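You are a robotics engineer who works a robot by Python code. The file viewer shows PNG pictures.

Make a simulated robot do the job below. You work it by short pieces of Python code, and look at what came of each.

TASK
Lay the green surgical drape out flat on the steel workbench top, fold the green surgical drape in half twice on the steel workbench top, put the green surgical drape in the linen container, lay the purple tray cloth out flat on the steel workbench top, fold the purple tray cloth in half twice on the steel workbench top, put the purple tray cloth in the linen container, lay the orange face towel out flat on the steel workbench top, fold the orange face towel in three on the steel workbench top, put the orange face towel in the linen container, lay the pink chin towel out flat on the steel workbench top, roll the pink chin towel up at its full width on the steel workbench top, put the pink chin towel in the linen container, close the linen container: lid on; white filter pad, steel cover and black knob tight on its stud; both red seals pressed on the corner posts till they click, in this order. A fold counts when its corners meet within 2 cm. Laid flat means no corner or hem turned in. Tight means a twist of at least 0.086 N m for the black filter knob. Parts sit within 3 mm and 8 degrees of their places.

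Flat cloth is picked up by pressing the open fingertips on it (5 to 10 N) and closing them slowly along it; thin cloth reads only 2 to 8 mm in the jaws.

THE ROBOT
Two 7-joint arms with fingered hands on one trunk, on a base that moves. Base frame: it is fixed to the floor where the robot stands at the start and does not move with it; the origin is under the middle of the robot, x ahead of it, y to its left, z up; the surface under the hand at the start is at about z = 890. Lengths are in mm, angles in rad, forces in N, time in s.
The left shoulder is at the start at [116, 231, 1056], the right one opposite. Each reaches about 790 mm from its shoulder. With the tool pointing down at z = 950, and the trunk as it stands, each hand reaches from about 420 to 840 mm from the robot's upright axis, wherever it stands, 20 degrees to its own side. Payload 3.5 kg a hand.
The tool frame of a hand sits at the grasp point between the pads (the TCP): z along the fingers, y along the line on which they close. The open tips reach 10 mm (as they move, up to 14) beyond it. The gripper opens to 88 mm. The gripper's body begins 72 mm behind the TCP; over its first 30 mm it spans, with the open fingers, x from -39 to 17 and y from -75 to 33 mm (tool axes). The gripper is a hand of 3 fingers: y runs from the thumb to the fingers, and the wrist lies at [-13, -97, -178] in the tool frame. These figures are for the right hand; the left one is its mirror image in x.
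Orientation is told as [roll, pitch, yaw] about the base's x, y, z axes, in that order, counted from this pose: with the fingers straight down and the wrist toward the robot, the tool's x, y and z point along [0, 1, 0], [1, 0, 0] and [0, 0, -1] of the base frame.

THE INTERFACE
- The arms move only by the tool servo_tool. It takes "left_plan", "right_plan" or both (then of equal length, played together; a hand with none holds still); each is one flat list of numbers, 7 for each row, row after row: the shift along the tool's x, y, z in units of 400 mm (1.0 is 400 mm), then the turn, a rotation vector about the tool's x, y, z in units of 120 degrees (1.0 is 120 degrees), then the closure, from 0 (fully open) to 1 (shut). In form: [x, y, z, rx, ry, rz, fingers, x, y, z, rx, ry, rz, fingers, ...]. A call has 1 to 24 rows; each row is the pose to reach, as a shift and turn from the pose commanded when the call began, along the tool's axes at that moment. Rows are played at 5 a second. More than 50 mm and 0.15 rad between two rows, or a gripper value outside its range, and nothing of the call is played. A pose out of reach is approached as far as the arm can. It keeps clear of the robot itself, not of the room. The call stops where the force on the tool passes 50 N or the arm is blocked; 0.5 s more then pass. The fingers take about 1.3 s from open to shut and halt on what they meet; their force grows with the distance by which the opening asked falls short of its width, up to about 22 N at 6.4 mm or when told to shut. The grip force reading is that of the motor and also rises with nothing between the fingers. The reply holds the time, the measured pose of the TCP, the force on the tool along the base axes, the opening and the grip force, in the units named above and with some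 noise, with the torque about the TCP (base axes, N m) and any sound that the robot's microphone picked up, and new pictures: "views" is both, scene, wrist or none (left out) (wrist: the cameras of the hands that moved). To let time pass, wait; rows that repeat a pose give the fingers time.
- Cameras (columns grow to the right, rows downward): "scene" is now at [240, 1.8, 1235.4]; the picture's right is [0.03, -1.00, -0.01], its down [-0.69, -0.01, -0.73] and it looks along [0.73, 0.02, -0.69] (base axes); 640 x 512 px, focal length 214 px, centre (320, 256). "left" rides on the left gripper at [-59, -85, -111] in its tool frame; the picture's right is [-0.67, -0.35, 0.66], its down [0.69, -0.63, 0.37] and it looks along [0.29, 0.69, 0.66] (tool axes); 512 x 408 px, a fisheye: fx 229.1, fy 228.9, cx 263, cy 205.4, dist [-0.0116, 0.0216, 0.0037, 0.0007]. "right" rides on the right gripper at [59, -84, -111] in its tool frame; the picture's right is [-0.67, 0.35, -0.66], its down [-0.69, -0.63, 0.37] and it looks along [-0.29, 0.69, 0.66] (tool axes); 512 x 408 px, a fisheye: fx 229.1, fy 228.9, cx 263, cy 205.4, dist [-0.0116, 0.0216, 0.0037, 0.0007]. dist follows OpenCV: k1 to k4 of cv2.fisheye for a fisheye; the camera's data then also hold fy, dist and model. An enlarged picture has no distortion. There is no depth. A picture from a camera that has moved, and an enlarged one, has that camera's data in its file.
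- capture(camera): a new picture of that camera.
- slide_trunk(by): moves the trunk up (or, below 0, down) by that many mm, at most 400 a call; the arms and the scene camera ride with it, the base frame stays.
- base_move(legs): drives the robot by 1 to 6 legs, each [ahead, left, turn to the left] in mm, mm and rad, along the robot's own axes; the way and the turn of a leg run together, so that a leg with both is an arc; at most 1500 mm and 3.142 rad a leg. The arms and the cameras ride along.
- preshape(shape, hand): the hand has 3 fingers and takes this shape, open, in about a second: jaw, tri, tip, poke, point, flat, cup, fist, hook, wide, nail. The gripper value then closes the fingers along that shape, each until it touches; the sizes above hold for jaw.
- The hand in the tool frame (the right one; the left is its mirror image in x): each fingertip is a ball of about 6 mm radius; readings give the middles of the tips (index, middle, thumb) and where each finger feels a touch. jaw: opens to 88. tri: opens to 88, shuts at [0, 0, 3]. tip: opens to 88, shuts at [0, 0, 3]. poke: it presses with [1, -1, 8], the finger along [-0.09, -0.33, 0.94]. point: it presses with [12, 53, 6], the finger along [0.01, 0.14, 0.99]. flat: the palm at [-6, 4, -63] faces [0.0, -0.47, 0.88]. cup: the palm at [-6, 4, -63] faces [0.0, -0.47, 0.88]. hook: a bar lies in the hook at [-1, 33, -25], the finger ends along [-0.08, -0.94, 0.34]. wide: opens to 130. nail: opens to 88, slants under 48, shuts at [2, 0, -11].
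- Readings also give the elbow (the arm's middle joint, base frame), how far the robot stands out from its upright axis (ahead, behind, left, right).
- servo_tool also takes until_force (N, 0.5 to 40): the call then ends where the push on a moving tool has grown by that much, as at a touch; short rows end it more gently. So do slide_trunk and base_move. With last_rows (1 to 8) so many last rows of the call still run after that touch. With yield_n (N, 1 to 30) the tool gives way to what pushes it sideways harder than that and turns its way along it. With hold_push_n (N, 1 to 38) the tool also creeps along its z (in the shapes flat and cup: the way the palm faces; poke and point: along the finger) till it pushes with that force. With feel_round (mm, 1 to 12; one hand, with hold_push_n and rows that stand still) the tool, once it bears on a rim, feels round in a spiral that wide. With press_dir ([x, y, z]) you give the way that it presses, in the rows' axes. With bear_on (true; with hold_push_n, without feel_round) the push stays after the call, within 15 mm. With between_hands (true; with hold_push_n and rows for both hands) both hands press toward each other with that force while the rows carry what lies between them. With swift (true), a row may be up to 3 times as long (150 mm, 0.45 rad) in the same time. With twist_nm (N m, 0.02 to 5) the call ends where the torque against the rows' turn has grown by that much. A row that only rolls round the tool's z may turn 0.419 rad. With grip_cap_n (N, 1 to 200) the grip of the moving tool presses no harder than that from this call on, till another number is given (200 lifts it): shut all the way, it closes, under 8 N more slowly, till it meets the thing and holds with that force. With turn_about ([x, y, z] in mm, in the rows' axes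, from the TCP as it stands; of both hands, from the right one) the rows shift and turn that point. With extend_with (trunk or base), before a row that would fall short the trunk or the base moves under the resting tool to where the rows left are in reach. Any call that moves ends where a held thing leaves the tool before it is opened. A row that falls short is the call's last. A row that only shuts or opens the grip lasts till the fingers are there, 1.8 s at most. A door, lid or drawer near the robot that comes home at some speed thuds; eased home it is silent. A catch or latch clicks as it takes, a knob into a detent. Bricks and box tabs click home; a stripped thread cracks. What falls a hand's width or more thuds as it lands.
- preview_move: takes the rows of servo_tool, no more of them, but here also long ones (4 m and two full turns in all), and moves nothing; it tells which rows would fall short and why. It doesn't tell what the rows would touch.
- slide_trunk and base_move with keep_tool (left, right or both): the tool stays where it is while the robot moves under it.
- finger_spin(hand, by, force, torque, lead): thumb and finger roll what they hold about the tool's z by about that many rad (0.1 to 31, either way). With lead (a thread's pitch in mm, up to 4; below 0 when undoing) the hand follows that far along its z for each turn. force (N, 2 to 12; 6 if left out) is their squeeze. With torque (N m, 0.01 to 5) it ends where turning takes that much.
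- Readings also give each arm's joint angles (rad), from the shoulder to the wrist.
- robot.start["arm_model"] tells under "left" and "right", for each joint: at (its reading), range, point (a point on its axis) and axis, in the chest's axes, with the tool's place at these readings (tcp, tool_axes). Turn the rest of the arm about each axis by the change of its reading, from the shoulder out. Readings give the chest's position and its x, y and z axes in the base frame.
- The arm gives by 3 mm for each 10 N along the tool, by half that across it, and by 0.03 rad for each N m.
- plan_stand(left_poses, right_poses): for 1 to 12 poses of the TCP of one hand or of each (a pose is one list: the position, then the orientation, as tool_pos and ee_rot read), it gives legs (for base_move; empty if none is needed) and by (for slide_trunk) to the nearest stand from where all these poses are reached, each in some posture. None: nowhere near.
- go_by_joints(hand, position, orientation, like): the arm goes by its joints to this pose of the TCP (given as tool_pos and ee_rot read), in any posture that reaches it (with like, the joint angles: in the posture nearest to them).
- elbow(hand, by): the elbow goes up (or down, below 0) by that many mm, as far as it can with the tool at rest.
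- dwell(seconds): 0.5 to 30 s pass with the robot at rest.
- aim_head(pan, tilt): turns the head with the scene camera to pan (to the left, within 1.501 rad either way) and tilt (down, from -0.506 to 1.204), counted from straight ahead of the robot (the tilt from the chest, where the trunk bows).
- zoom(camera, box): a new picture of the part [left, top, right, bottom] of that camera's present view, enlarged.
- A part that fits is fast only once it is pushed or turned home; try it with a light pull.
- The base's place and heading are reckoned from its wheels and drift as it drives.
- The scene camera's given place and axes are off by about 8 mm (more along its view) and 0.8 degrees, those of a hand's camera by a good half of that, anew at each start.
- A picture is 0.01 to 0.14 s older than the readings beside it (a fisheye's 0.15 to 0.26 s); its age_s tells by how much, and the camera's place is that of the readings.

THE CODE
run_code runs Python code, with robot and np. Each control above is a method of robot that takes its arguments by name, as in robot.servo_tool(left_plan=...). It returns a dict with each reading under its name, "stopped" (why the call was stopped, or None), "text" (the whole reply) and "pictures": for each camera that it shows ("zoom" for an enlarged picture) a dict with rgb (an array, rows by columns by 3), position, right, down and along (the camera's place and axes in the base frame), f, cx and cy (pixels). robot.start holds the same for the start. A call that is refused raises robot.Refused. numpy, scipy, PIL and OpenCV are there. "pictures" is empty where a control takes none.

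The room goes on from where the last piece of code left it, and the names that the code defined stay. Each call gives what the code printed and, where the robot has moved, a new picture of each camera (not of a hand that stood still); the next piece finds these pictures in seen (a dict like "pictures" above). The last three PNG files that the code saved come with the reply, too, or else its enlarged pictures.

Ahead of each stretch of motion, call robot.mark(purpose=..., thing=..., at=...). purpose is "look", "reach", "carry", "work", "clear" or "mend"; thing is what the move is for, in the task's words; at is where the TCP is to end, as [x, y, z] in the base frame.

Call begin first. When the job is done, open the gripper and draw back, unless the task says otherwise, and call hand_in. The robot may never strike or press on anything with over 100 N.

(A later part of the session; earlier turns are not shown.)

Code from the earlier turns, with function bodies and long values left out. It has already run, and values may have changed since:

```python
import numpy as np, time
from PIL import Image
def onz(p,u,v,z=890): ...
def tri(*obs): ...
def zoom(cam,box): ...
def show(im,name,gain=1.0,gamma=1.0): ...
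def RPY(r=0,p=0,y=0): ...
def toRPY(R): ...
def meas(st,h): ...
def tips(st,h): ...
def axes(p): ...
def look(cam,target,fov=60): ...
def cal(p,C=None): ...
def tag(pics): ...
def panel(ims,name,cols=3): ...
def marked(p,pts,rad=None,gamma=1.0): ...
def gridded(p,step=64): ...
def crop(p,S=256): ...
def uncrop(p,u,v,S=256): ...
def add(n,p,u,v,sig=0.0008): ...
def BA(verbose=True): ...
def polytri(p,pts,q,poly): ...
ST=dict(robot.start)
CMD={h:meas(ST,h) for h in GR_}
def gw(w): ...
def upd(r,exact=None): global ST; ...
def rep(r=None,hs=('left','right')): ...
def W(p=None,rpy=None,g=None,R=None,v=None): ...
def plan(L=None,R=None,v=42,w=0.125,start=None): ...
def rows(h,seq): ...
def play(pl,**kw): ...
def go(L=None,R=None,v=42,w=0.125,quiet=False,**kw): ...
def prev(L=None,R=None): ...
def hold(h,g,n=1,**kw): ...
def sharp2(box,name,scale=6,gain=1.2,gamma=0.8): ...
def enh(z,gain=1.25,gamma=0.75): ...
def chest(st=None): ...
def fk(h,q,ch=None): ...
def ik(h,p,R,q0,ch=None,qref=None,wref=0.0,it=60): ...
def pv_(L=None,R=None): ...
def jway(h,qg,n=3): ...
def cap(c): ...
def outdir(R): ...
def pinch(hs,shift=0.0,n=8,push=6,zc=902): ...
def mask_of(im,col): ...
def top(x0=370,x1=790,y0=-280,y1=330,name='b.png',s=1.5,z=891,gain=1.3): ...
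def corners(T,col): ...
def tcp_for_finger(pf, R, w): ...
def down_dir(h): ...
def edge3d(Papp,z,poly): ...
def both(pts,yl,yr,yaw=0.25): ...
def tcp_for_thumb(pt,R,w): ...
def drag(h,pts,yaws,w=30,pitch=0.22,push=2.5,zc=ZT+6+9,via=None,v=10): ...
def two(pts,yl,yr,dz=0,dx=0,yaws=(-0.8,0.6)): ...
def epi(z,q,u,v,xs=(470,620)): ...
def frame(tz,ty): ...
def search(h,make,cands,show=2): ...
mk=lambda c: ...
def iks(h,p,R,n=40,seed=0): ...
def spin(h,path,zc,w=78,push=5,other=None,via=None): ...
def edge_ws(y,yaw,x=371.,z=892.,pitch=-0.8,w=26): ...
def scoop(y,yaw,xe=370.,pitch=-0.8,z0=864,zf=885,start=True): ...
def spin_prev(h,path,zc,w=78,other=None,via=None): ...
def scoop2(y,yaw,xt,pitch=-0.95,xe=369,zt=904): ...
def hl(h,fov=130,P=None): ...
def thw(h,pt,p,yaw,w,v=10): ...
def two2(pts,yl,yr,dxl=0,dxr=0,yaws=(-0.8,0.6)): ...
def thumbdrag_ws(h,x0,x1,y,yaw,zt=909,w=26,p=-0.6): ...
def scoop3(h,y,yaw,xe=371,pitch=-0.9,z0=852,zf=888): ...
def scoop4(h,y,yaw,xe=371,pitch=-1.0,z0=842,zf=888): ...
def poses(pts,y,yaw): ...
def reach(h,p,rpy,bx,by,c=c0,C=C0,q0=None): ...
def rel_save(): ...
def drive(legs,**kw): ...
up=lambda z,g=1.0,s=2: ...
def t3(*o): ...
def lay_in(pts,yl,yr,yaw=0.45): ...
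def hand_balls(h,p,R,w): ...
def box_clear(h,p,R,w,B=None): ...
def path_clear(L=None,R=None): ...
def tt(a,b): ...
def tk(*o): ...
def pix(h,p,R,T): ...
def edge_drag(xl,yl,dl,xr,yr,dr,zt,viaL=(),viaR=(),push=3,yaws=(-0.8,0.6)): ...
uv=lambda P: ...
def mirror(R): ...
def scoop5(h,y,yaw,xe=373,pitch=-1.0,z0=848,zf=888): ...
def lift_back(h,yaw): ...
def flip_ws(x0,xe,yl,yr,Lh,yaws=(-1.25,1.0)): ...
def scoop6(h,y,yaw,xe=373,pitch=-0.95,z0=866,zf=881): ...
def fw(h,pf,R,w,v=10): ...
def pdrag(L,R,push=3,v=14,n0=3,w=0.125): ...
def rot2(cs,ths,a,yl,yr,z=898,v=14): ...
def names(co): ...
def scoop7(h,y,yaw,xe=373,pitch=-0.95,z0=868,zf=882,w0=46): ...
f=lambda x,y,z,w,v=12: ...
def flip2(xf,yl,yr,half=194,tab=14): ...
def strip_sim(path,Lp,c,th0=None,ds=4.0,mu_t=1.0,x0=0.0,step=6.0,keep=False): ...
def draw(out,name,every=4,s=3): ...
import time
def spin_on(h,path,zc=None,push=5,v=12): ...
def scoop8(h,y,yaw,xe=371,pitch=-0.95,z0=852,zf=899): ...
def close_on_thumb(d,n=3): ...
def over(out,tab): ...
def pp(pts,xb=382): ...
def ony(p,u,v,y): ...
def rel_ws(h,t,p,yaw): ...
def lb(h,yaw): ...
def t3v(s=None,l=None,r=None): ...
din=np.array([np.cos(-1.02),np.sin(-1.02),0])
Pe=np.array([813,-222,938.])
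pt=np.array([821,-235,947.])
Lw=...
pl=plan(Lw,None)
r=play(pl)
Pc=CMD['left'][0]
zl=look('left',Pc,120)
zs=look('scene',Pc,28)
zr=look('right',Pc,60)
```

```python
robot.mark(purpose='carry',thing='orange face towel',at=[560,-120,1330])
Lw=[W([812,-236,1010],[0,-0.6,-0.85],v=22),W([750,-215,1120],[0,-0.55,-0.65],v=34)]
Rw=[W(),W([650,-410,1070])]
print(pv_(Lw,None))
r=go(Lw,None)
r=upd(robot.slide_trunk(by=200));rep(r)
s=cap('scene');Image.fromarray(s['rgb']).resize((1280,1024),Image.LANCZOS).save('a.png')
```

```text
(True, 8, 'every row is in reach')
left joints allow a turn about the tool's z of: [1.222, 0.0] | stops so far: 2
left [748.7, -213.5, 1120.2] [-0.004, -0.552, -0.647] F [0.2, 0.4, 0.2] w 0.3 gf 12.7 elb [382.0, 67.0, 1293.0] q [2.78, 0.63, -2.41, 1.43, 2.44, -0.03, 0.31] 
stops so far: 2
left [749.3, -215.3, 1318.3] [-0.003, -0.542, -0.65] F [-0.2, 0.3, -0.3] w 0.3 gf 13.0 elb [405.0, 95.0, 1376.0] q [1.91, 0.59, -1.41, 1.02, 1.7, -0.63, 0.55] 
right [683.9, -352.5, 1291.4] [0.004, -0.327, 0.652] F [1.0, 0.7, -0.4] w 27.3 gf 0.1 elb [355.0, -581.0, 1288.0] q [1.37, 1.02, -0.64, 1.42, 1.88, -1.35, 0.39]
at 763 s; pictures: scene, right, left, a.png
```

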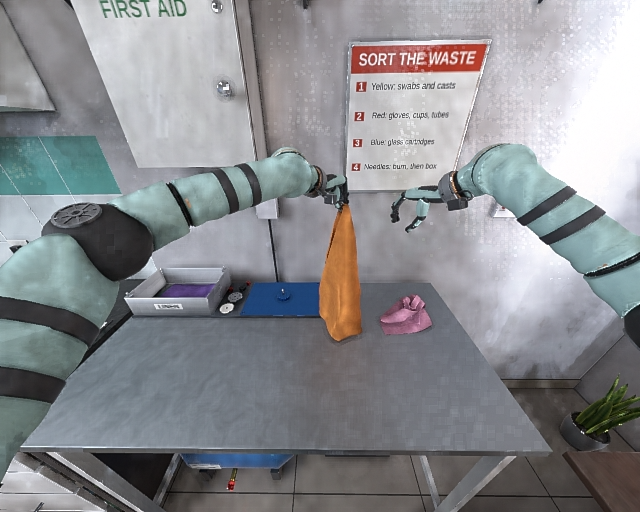

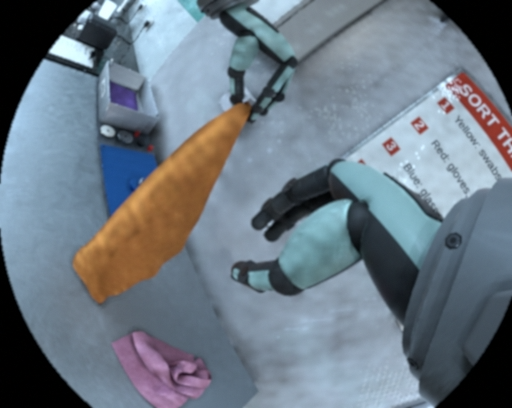

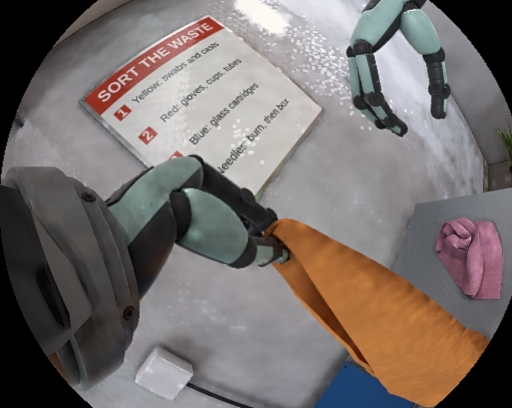

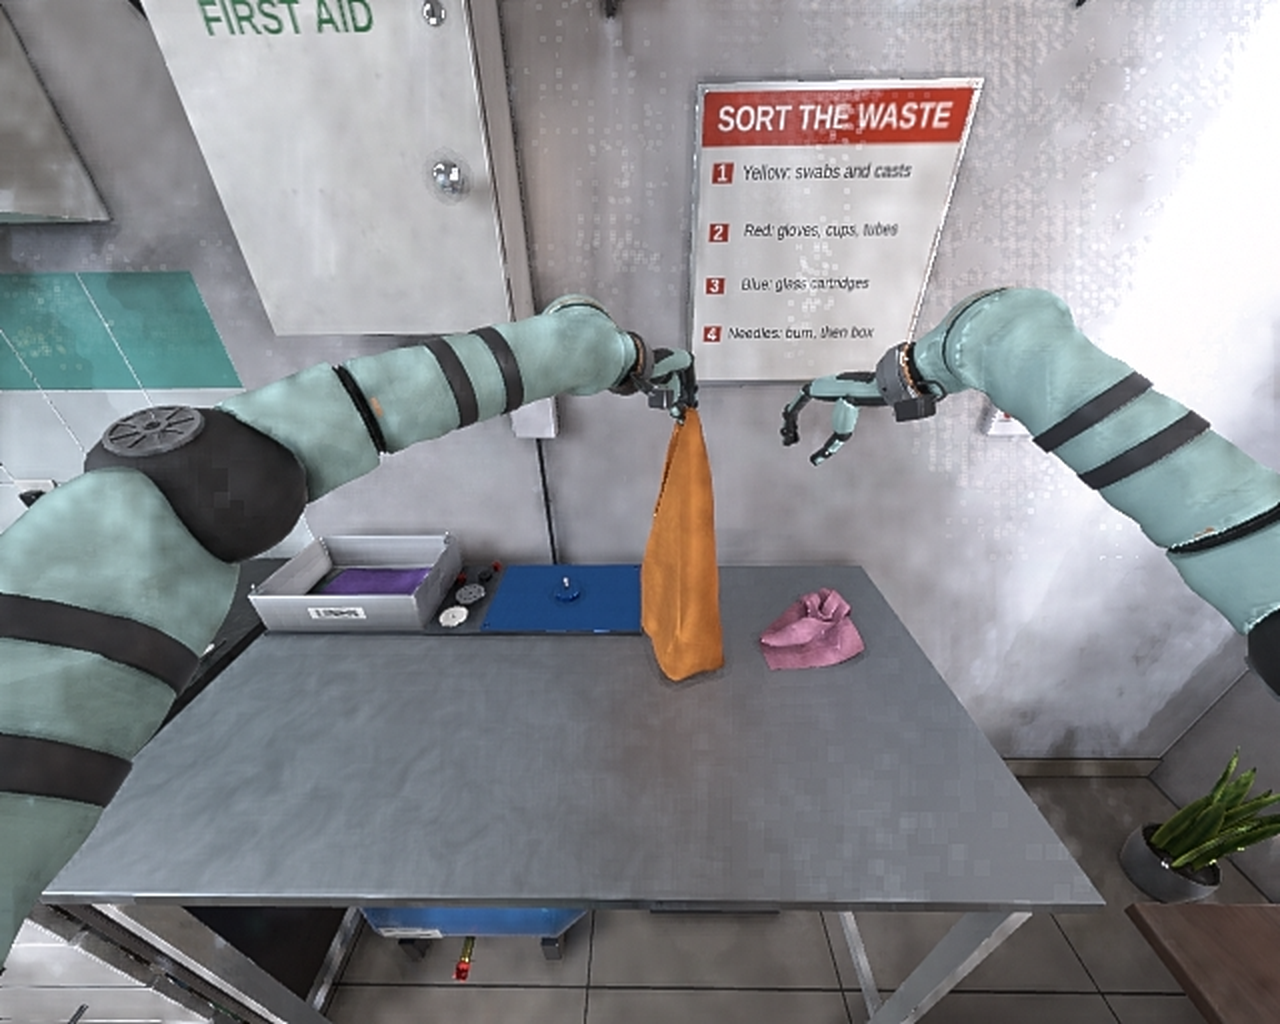

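```python
Lw=[W([700,-190,1410],[0,-0.65,-0.7],v=30),W([640,-160,1430],[0,-0.7,-0.75],v=24)]
Rw=[W([650,-390,1230]),W([620,-400,1170],[0,-0.6,0.9])]
print(pv_(Lw,Rw))
r=go(Lw,Rw)
r=drive([[-79,0,0]])
zs=look('scene',np.array([560,-160,1170.]),270);zr=look('right',np.array([560,-160,1170.]),380)
panel([up(zs,0.85,1.5),up(zr,0.85,1.8)],'a.png',2)
```

```text
(True, 8, 'every row is in reach')
left joints allow a turn about the tool's z of: [0.0, -2.269] | right joints allow a turn about the tool's z of: [2.094, -1.571] | stops so far: 2
left [638.9, -158.5, 1429.7] [0.007, -0.705, -0.759] F [0.5, -0.2, -0.4] w 0.3 gf 12.8 elb [349.0, 207.0, 1428.0] q [2.02, 1.02, -1.33, 1.57, 1.63, -0.63, 0.76] 
right [619.5, -397.4, 1171.0] [-0.002, -0.599, 0.893] F [-0.1, -0.1, -0.3] w 28.3 gf 0.1 elb [262.0, -643.0, 1166.0] q [0.68, 1.09, -0.26, 1.71, 2.07, -0.97, -0.28] 
stops so far: 2
left [553.6, -158.2, 1432.6] [0.012, -0.708, -0.761] F [-0.6, -0.6, 0.9] w 0.3 gf 12.9 elb [269.0, 211.0, 1424.0] q [2.02, 1.02, -1.33, 1.57, 1.63, -0.63, 0.76] 
right [537.3, -397.7, 1173.2] [-0.006, -0.598, 0.897] F [0.3, -0.9, -0.4] w 28.3 gf 0.0 elb [182.0, -644.0, 1161.0] q [0.68, 1.09, -0.27, 1.71, 2.07, -0.97, -0.28] 
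base [1.3, -154.8, -0.003]
at 771 s; pictures: scene, right, left, a.png
```

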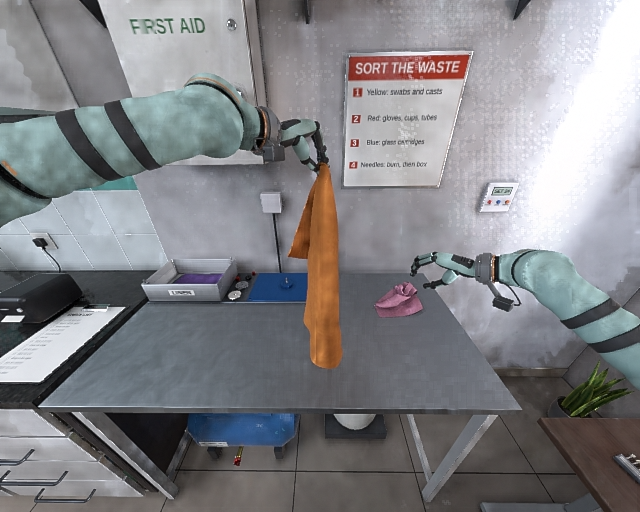

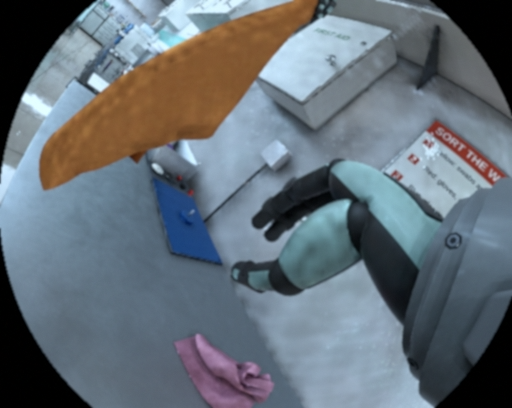

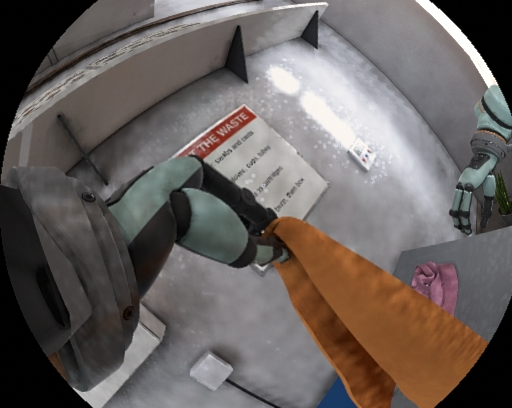

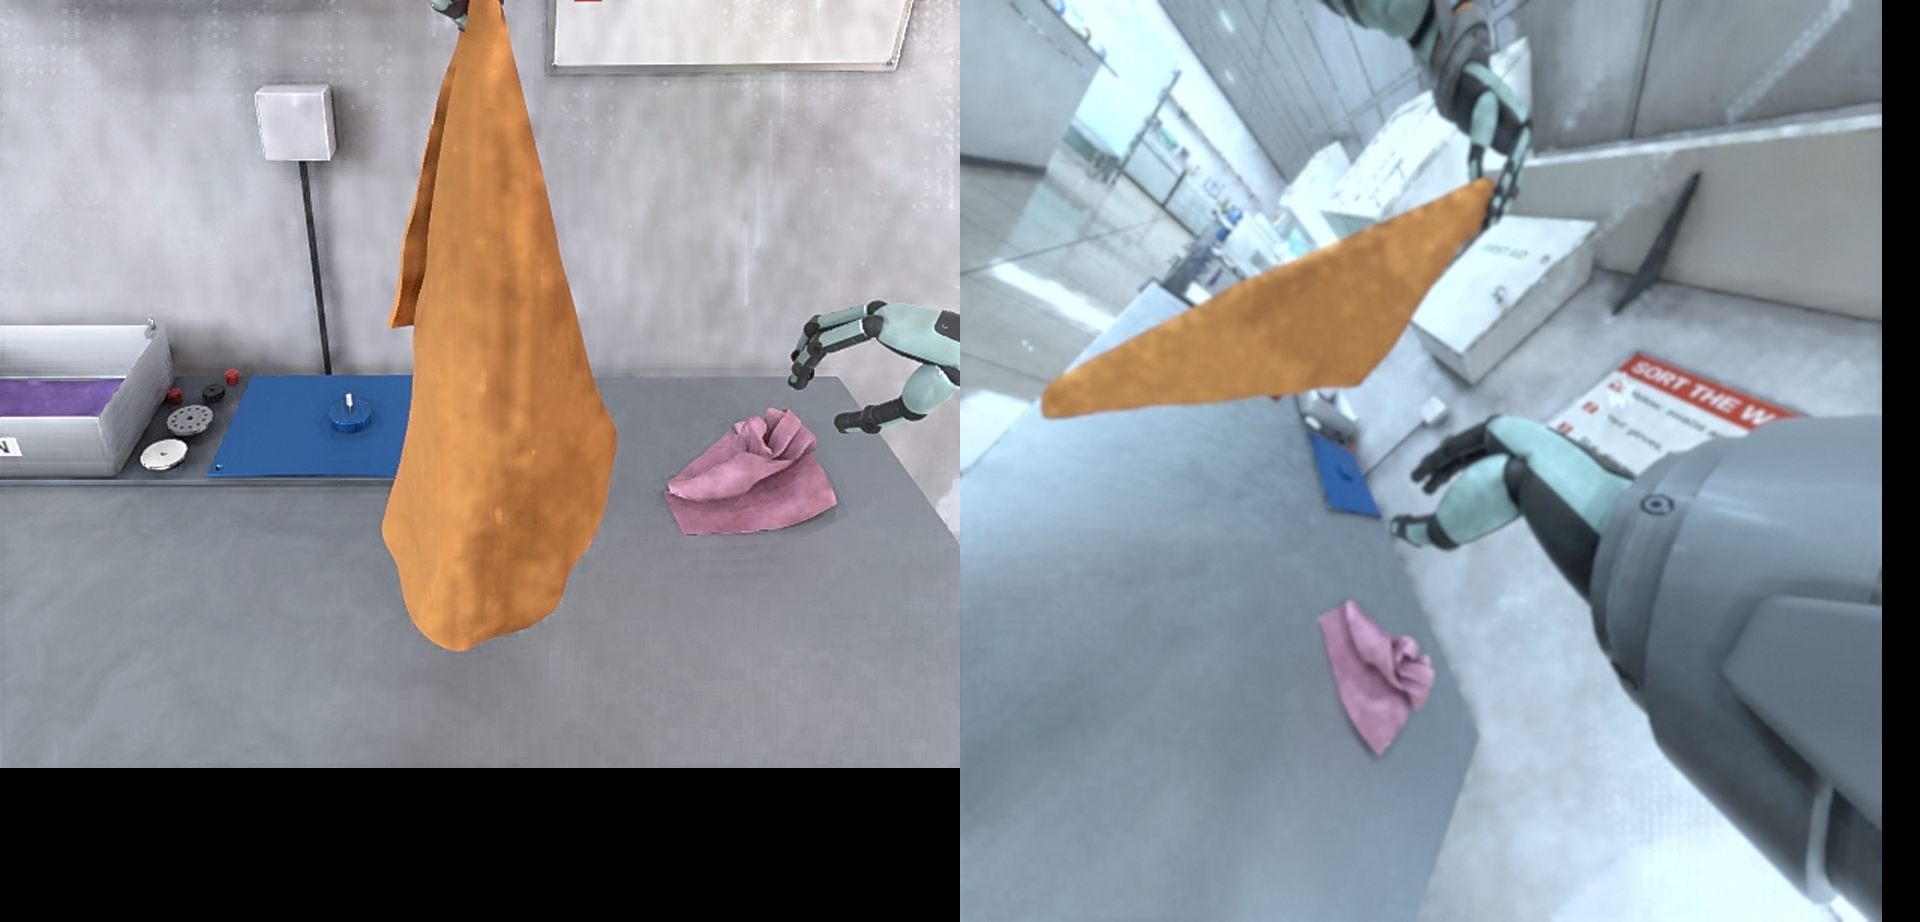

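```python
r=upd(robot.dwell(seconds=1.5))
def views3(P=np.array([560,-160,1180.]),fs=260,fr=300,fl=300):
    global zs,zr,zl
    zs=look('scene',P,fs);zr=look('right',P,fr);zl=look('left',P,fl)
    panel([up(zs,0.8,1.5),up(zr,0.8,1.8)],'a.png',2);Image.fromarray(up(zl,0.7,1.5)).save('b.png')
views3()
c0=cap('right');Image.fromarray(up(c0,0.8,2.5)).save('c.png')
```

```text
at 779 s; pictures: scene, a.png, b.png, c.png
```

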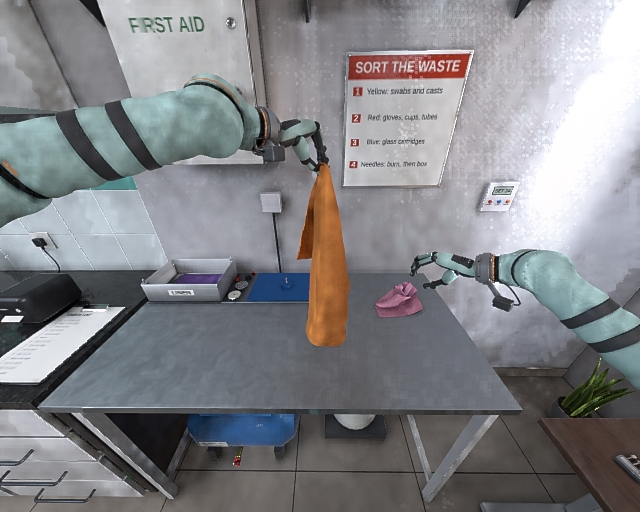

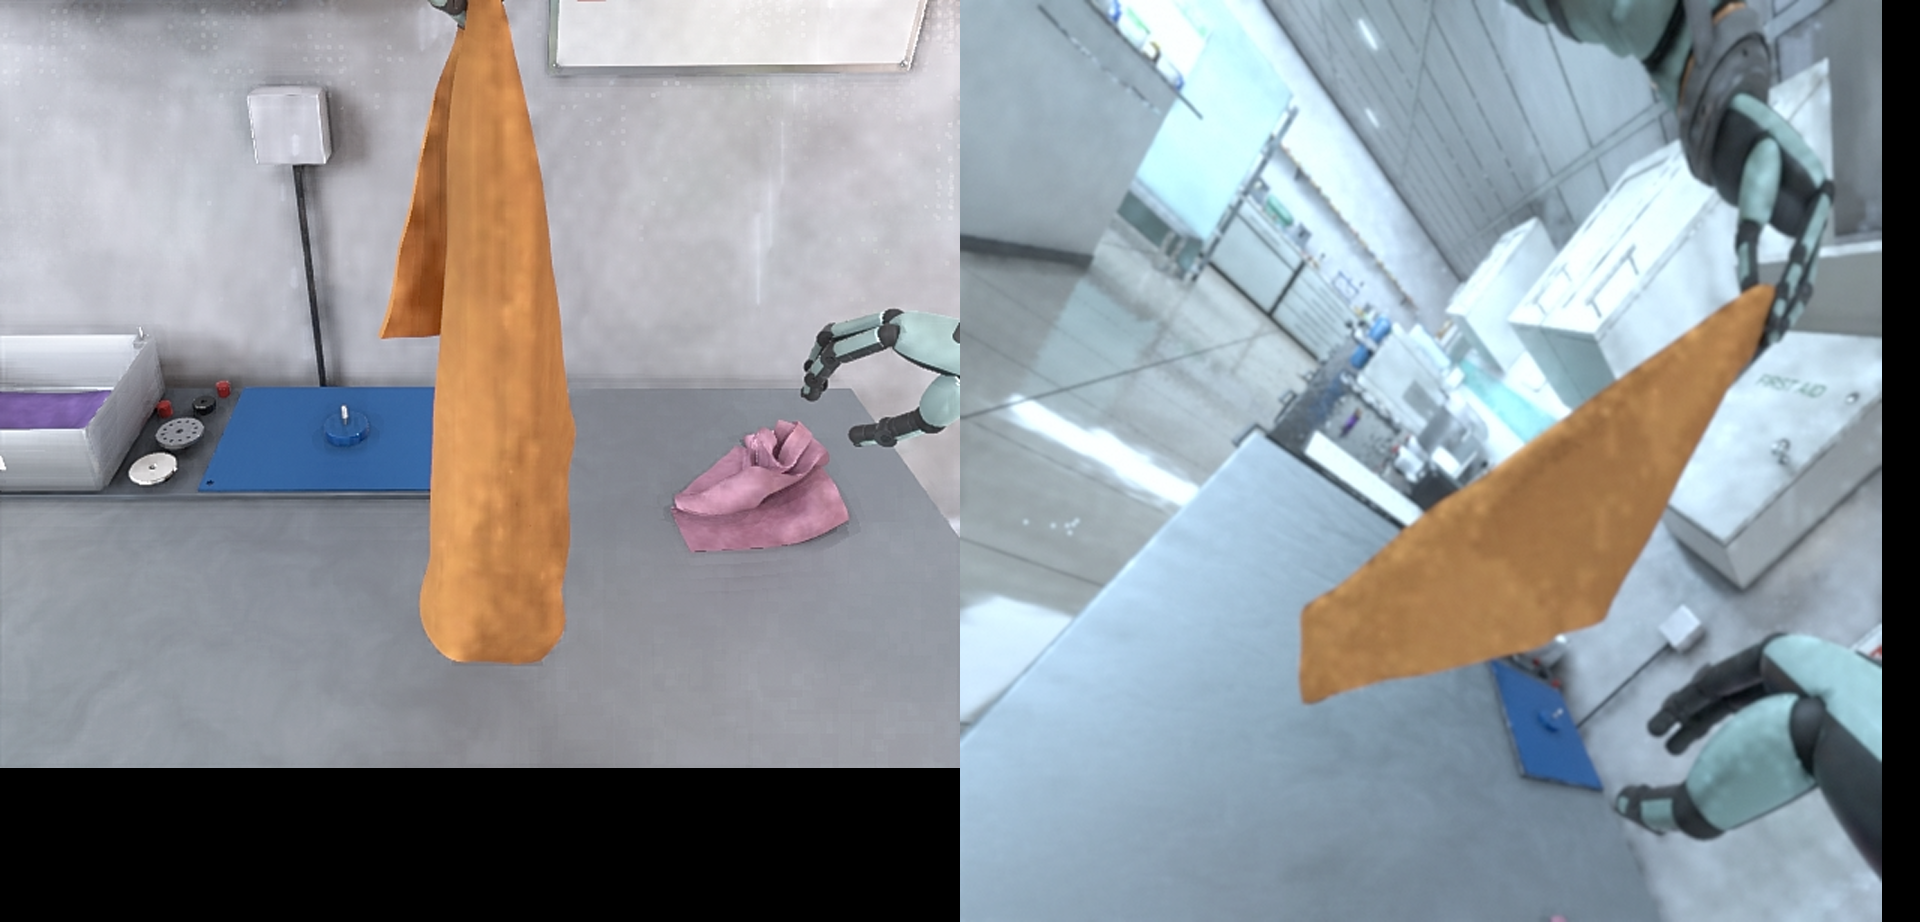

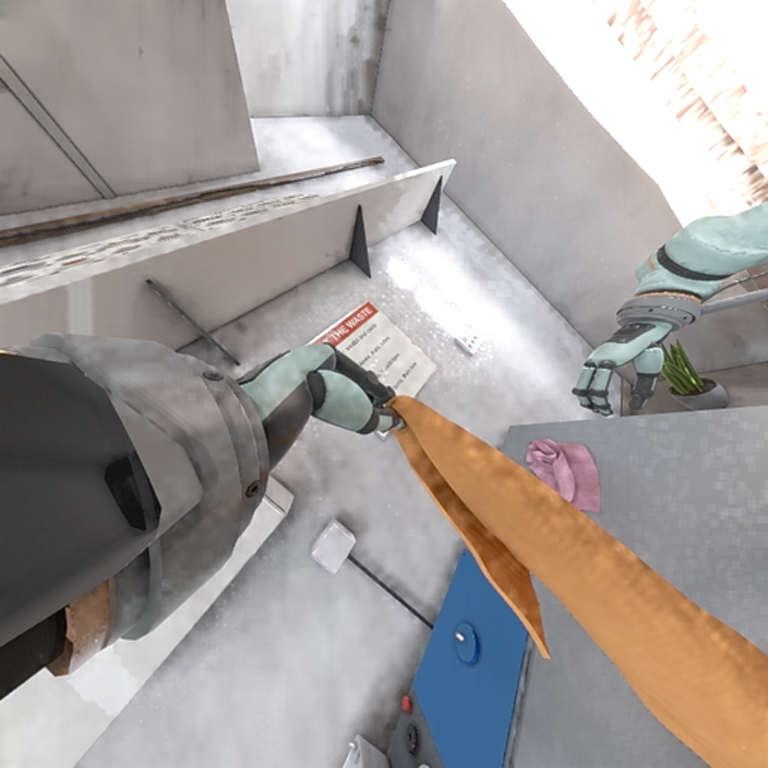

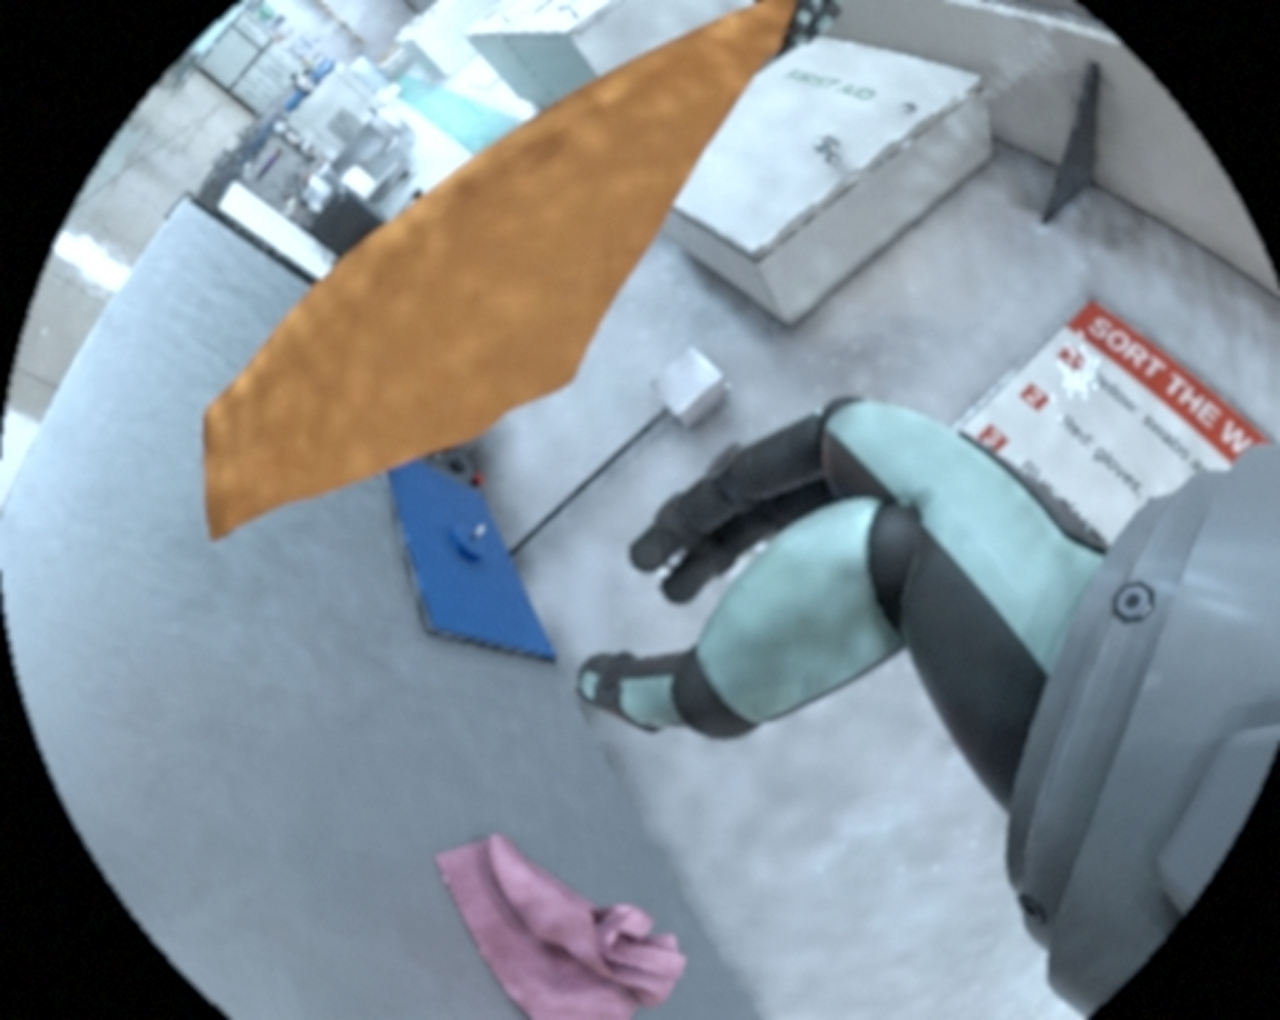

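```python
def omask(p):
    m=mask_of(p['rgb'],'orange');r,c=np.nonzero(m);return round(c.mean(),1),round(r.mean(),1),int(r.max())
for i in range(6):
    p=cap('scene');print(p.get('age_s'),omask(p),end=' | ');time.sleep(0.25)
views3()
```

```text
0.033 (np.float64(323.2), np.float64(262.7), 457) | 0.054 (np.float64(324.0), np.float64(262.8), 457) | 0.021 (np.float64(324.2), np.float64(263.5), 457) | 0.022 (np.float64(323.6), np.float64(263.7), 457) | 0.023 (np.float64(323.3), np.float64(263.0), 457) | 0.024 (np.float64(324.0), np.float64(262.8), 457) |
at 784 s; pictures: a.png, b.png
```

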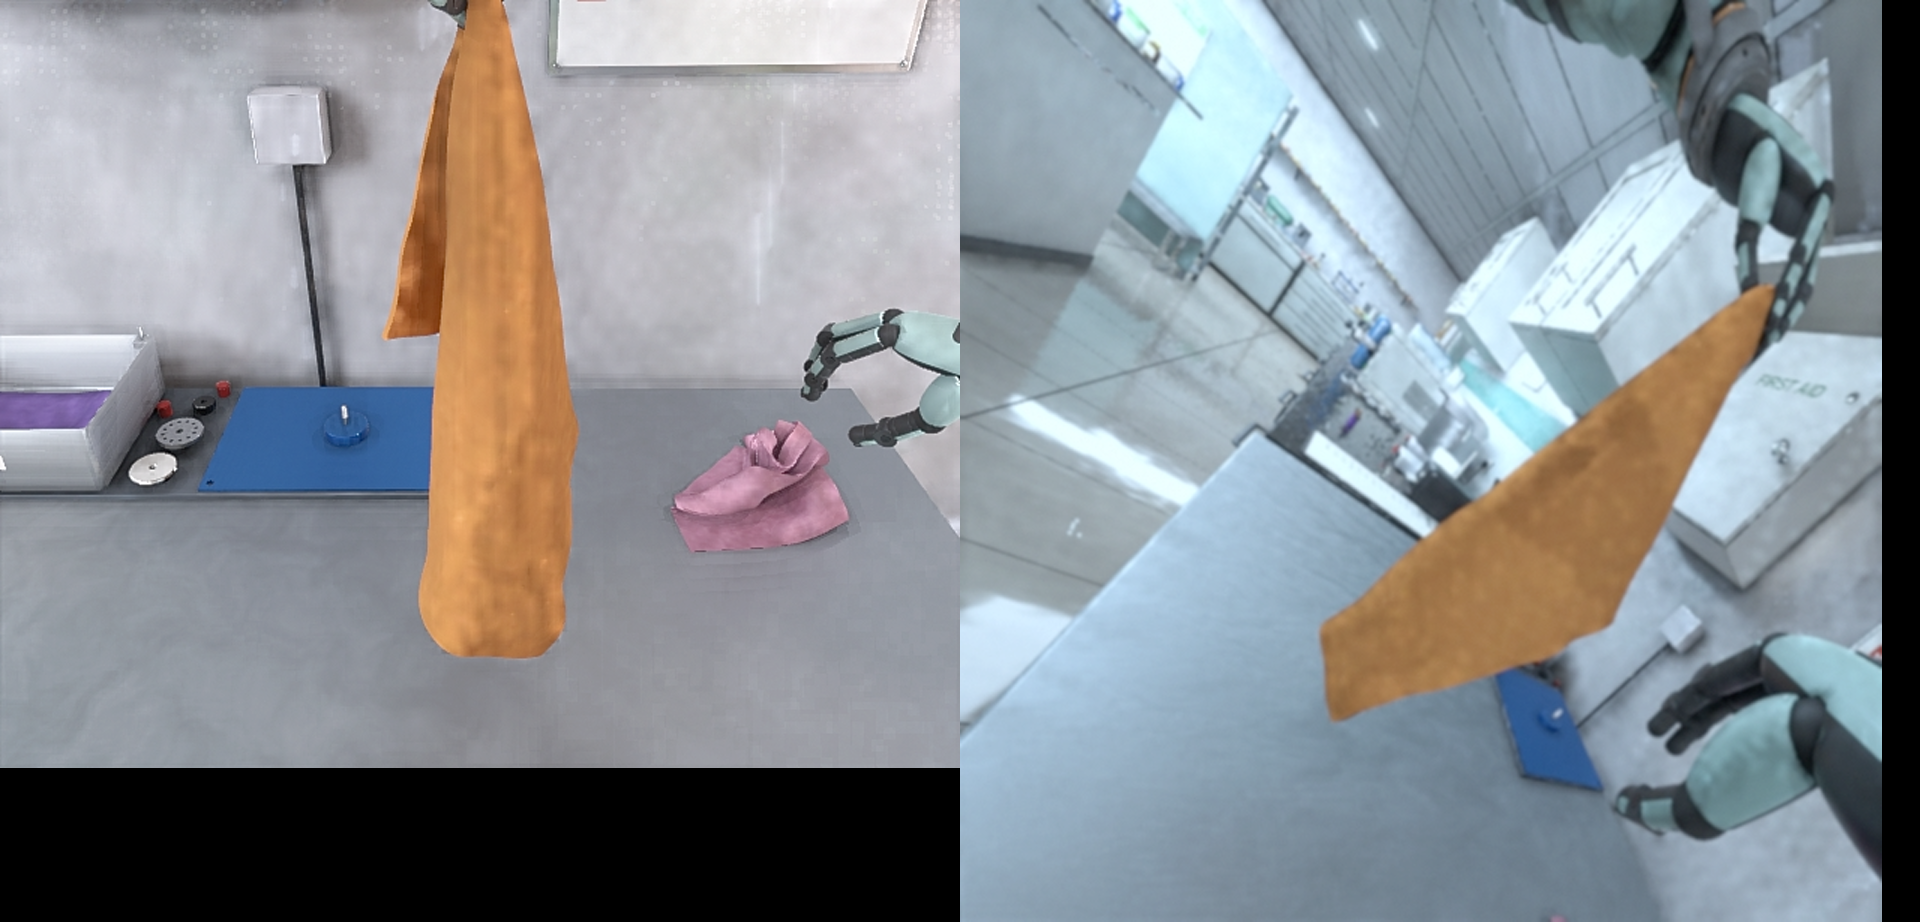

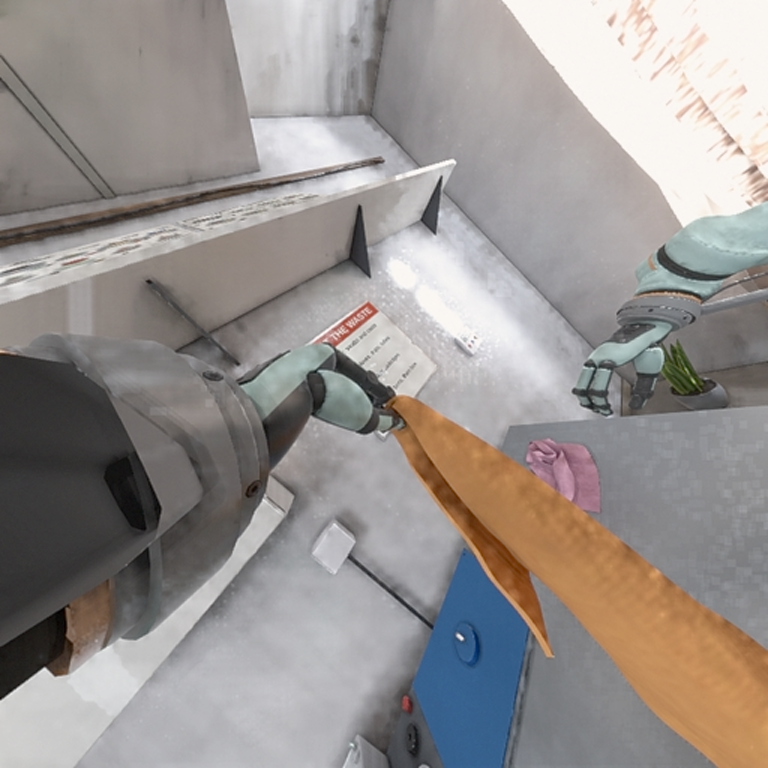

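```python
H=CMD['left'][0];print(H)
C1,e=tri((cal(zs),385/1.5,339/1.5),(cal(zl),552/1.5,657/1.5));print('short corner',C1,e,np.linalg.norm(C1-H))
Fd,e=tri((cal(zs),578/1.5,430/1.5),(cal(zr),(1613-960)/1.8,623/1.8));print('fold',Fd,e,np.linalg.norm(Fd-H))
polytri(zr,[((u-960)/1.8,v/1.8) for u,v in[(1336,719),(1321,630)]],zs,[(u/1.5,v/1.5) for u,v in[(420,600),(428,635),(450,656),(545,656),(564,630),(573,540)]]);
```

```text
[ 560.4 -157.9 1430.9]
short corner [ 543.6  -97.9 1226.9] [1.0, 1.0] 213.31735082829604
fold [ 576.4 -239.1 1163.8] [29.5, 29.5] 279.58863935309574
(208.88888888888889, 399.44444444444446) [ 504.4 -213.1  984.3] [0.0, 0.0]
(200.55555555555554, 350.0) [ 481.8 -135.4 1003.3] [0.0, 0.0]
at 784 s; pictures: none, as the robot has not moved
```

```python
T=top(600,1010,-680,-100,'a.png',s=2.6,z=891,gain=1.3)
zr=look('right',np.array([780,-480,900.]),150);Image.fromarray(up(zr,0.8,1.8)).save('b.png')
```

```text
at 784 s; pictures: a.png, b.png
```

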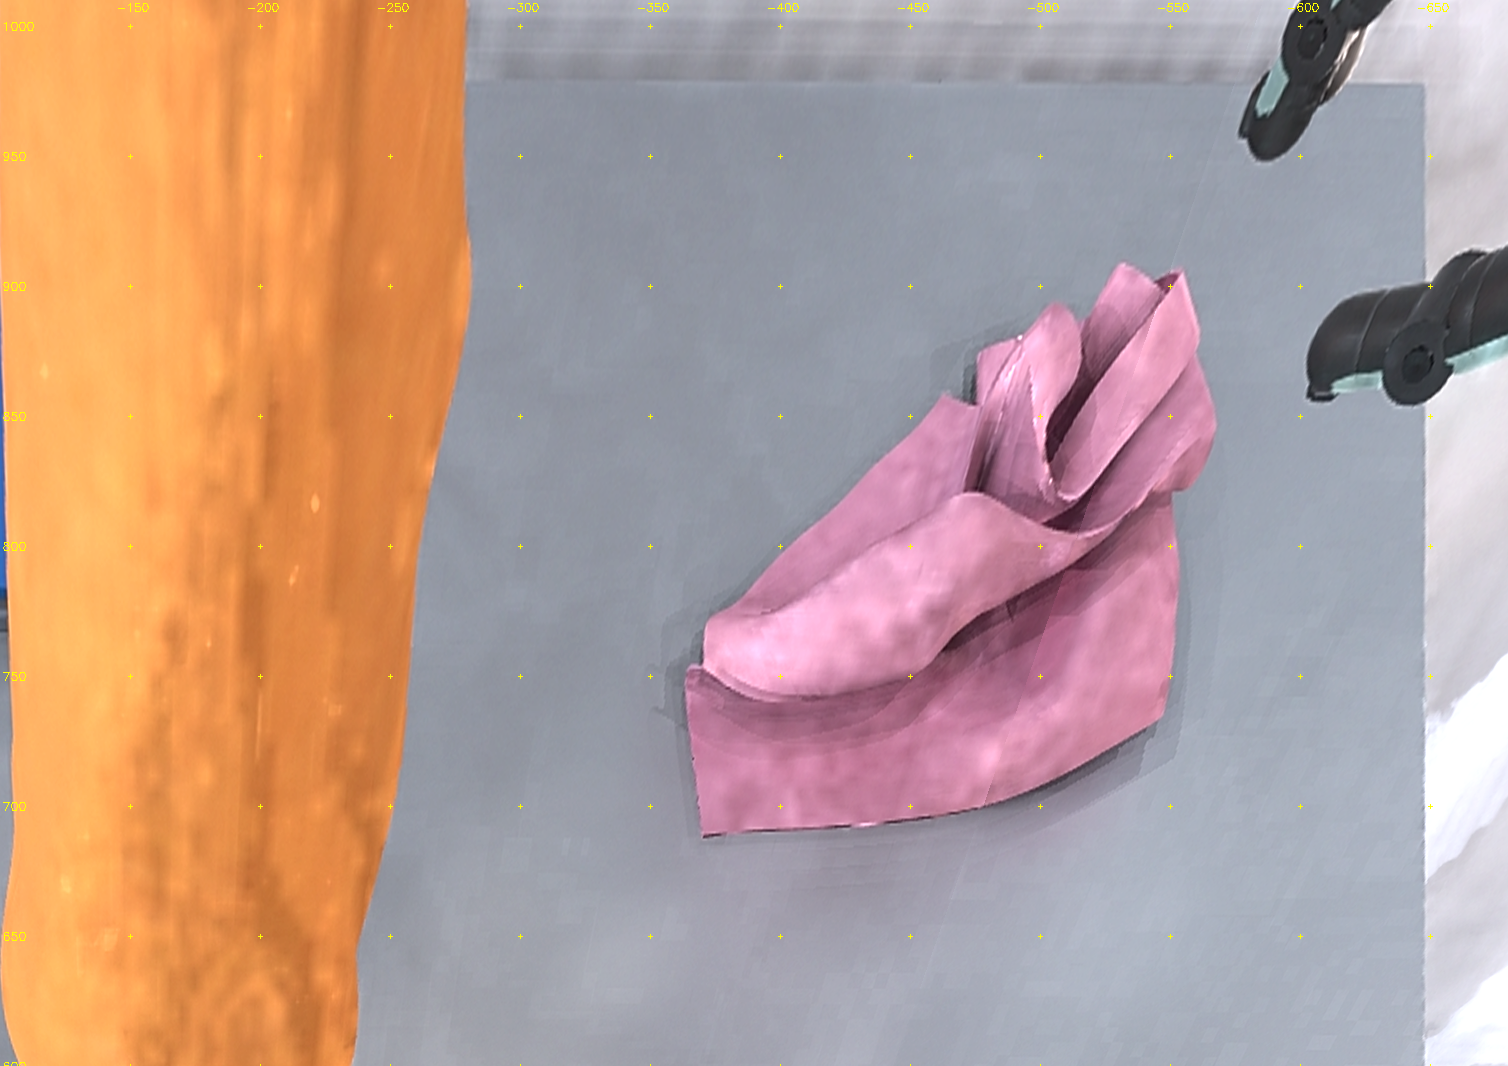

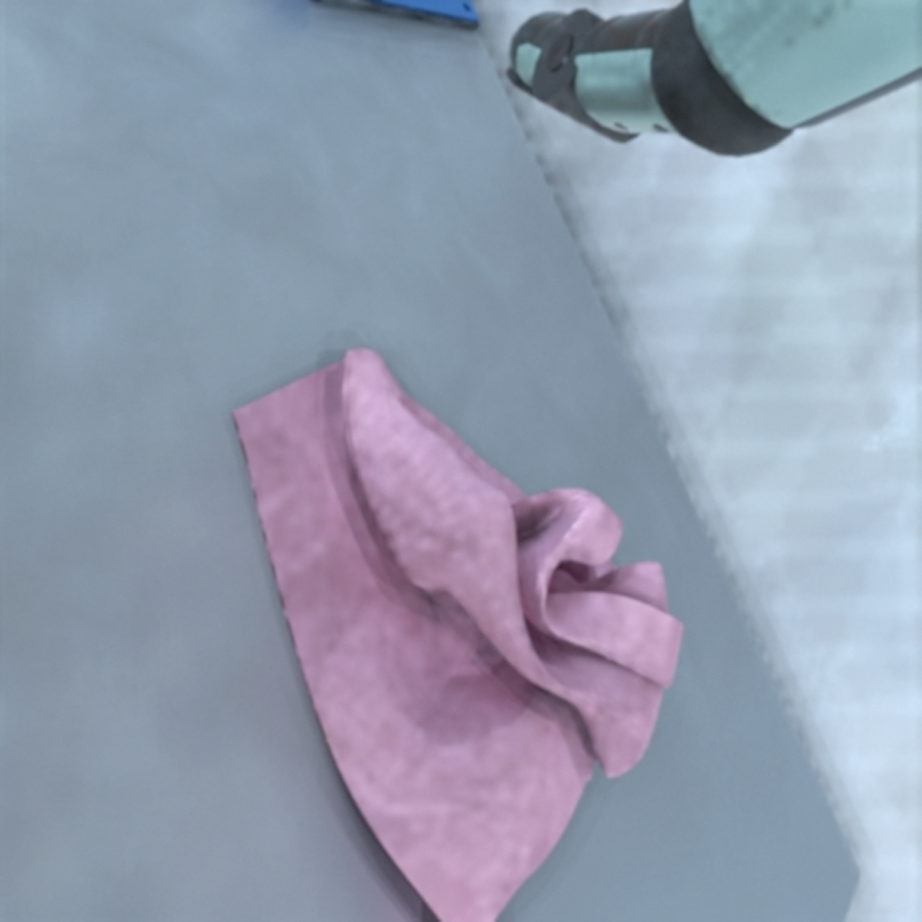

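```python
Rw=[W([660,-390,1030],[0,-0.6,0.45],g=gw(26)),thw('right',[704,-392,920],-0.6,0.15,26,34),thw('right',[704,-392,897],-0.6,0.15,26,10)]
Rd=[thw('right',[702,-460,897],-0.6,0.15,26,14)]
Lw=[W([535,-150,1390],[0,-0.25,0.1]),W([515,-150,1350],[-0.1,0.35,0.95]),W([510,-150,1315],[-0.2,0.8,1.5])]
print(pv_(Lw,Rw+Rd))
print(onz(cal(cap('scene')),308,302,897))
```

```text
(True, 28, 'every row is in reach')
[767.5 -98.5 897. ]
at 784 s; pictures: scene
```

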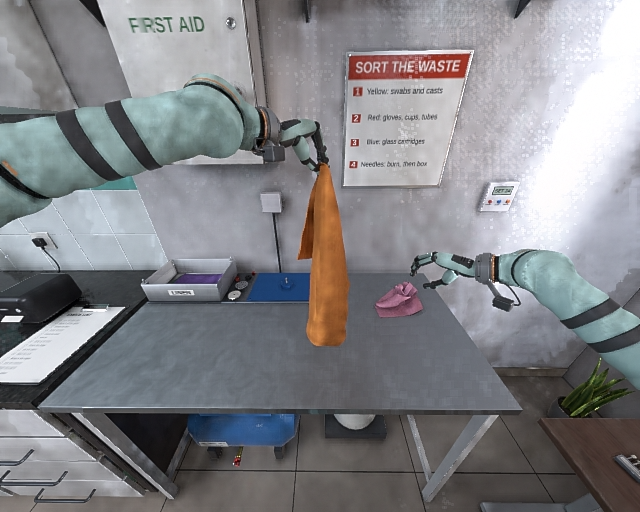

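```python
robot.mark(purpose='work',thing='pink chin towel',at=[715,-458,911])
r=go(Lw,Rw,w=0.11)
r=pdrag(None,Rd)
robot.mark(purpose='reach',thing='orange face towel',at=[470,-260,1100])
r=go(None,[W(CMD['right'][0]+[-6,0,26],v=18),W([520,-420,1060],[0,-0.6,0.9],g=gw(34))])
views3(np.array([510,-150,1120.]))
```

```text
left joints allow a turn about the tool's z of: [6.283, 0.0] | right joints allow a turn about the tool's z of: [0.524, 0.0] | stops so far: 2
left [507.9, -150.8, 1314.8] [-0.202, 0.798, 1.498] F [-0.5, -0.6, 0.1] w 0.3 gf 13.5 elb [263.0, 115.0, 1479.0] q [2.31, 0.75, -1.8, 1.29, 2.81, -1.65, 3.02] 
right [718.0, -388.9, 909.2] [0.0, -0.599, 0.154] F [-0.2, 0.2, 2.9] w 26.4 gf 0.0 elb [262.0, -459.0, 1064.0] q [0.79, 0.34, -0.3, 0.78, 0.58, -0.24, 0.07] 
right joints allow a turn about the tool's z of: [0.0, 0.0] | stops so far: 2
right [717.5, -458.8, 911.1] [0.002, -0.599, 0.154] F [0.4, 0.9, 4.5] w 26.7 gf 0.0 elb [268.0, -516.0, 1107.0] q [0.9, 0.6, -0.83, 0.7, 1.03, -0.02, 0.07] 
right joints allow a turn about the tool's z of: [0.349, -3.84] | stops so far: 2
right [518.4, -418.0, 1061.2] [0.0, -0.6, 0.893] F [-0.1, 0.5, -0.2] w 34.1 gf 0.1 elb [142.0, -658.0, 1149.0] q [0.48, 1.17, -0.44, 1.71, 2.27, -0.68, -0.76]
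at 797 s; pictures: scene, right, left, a.png, b.png
```

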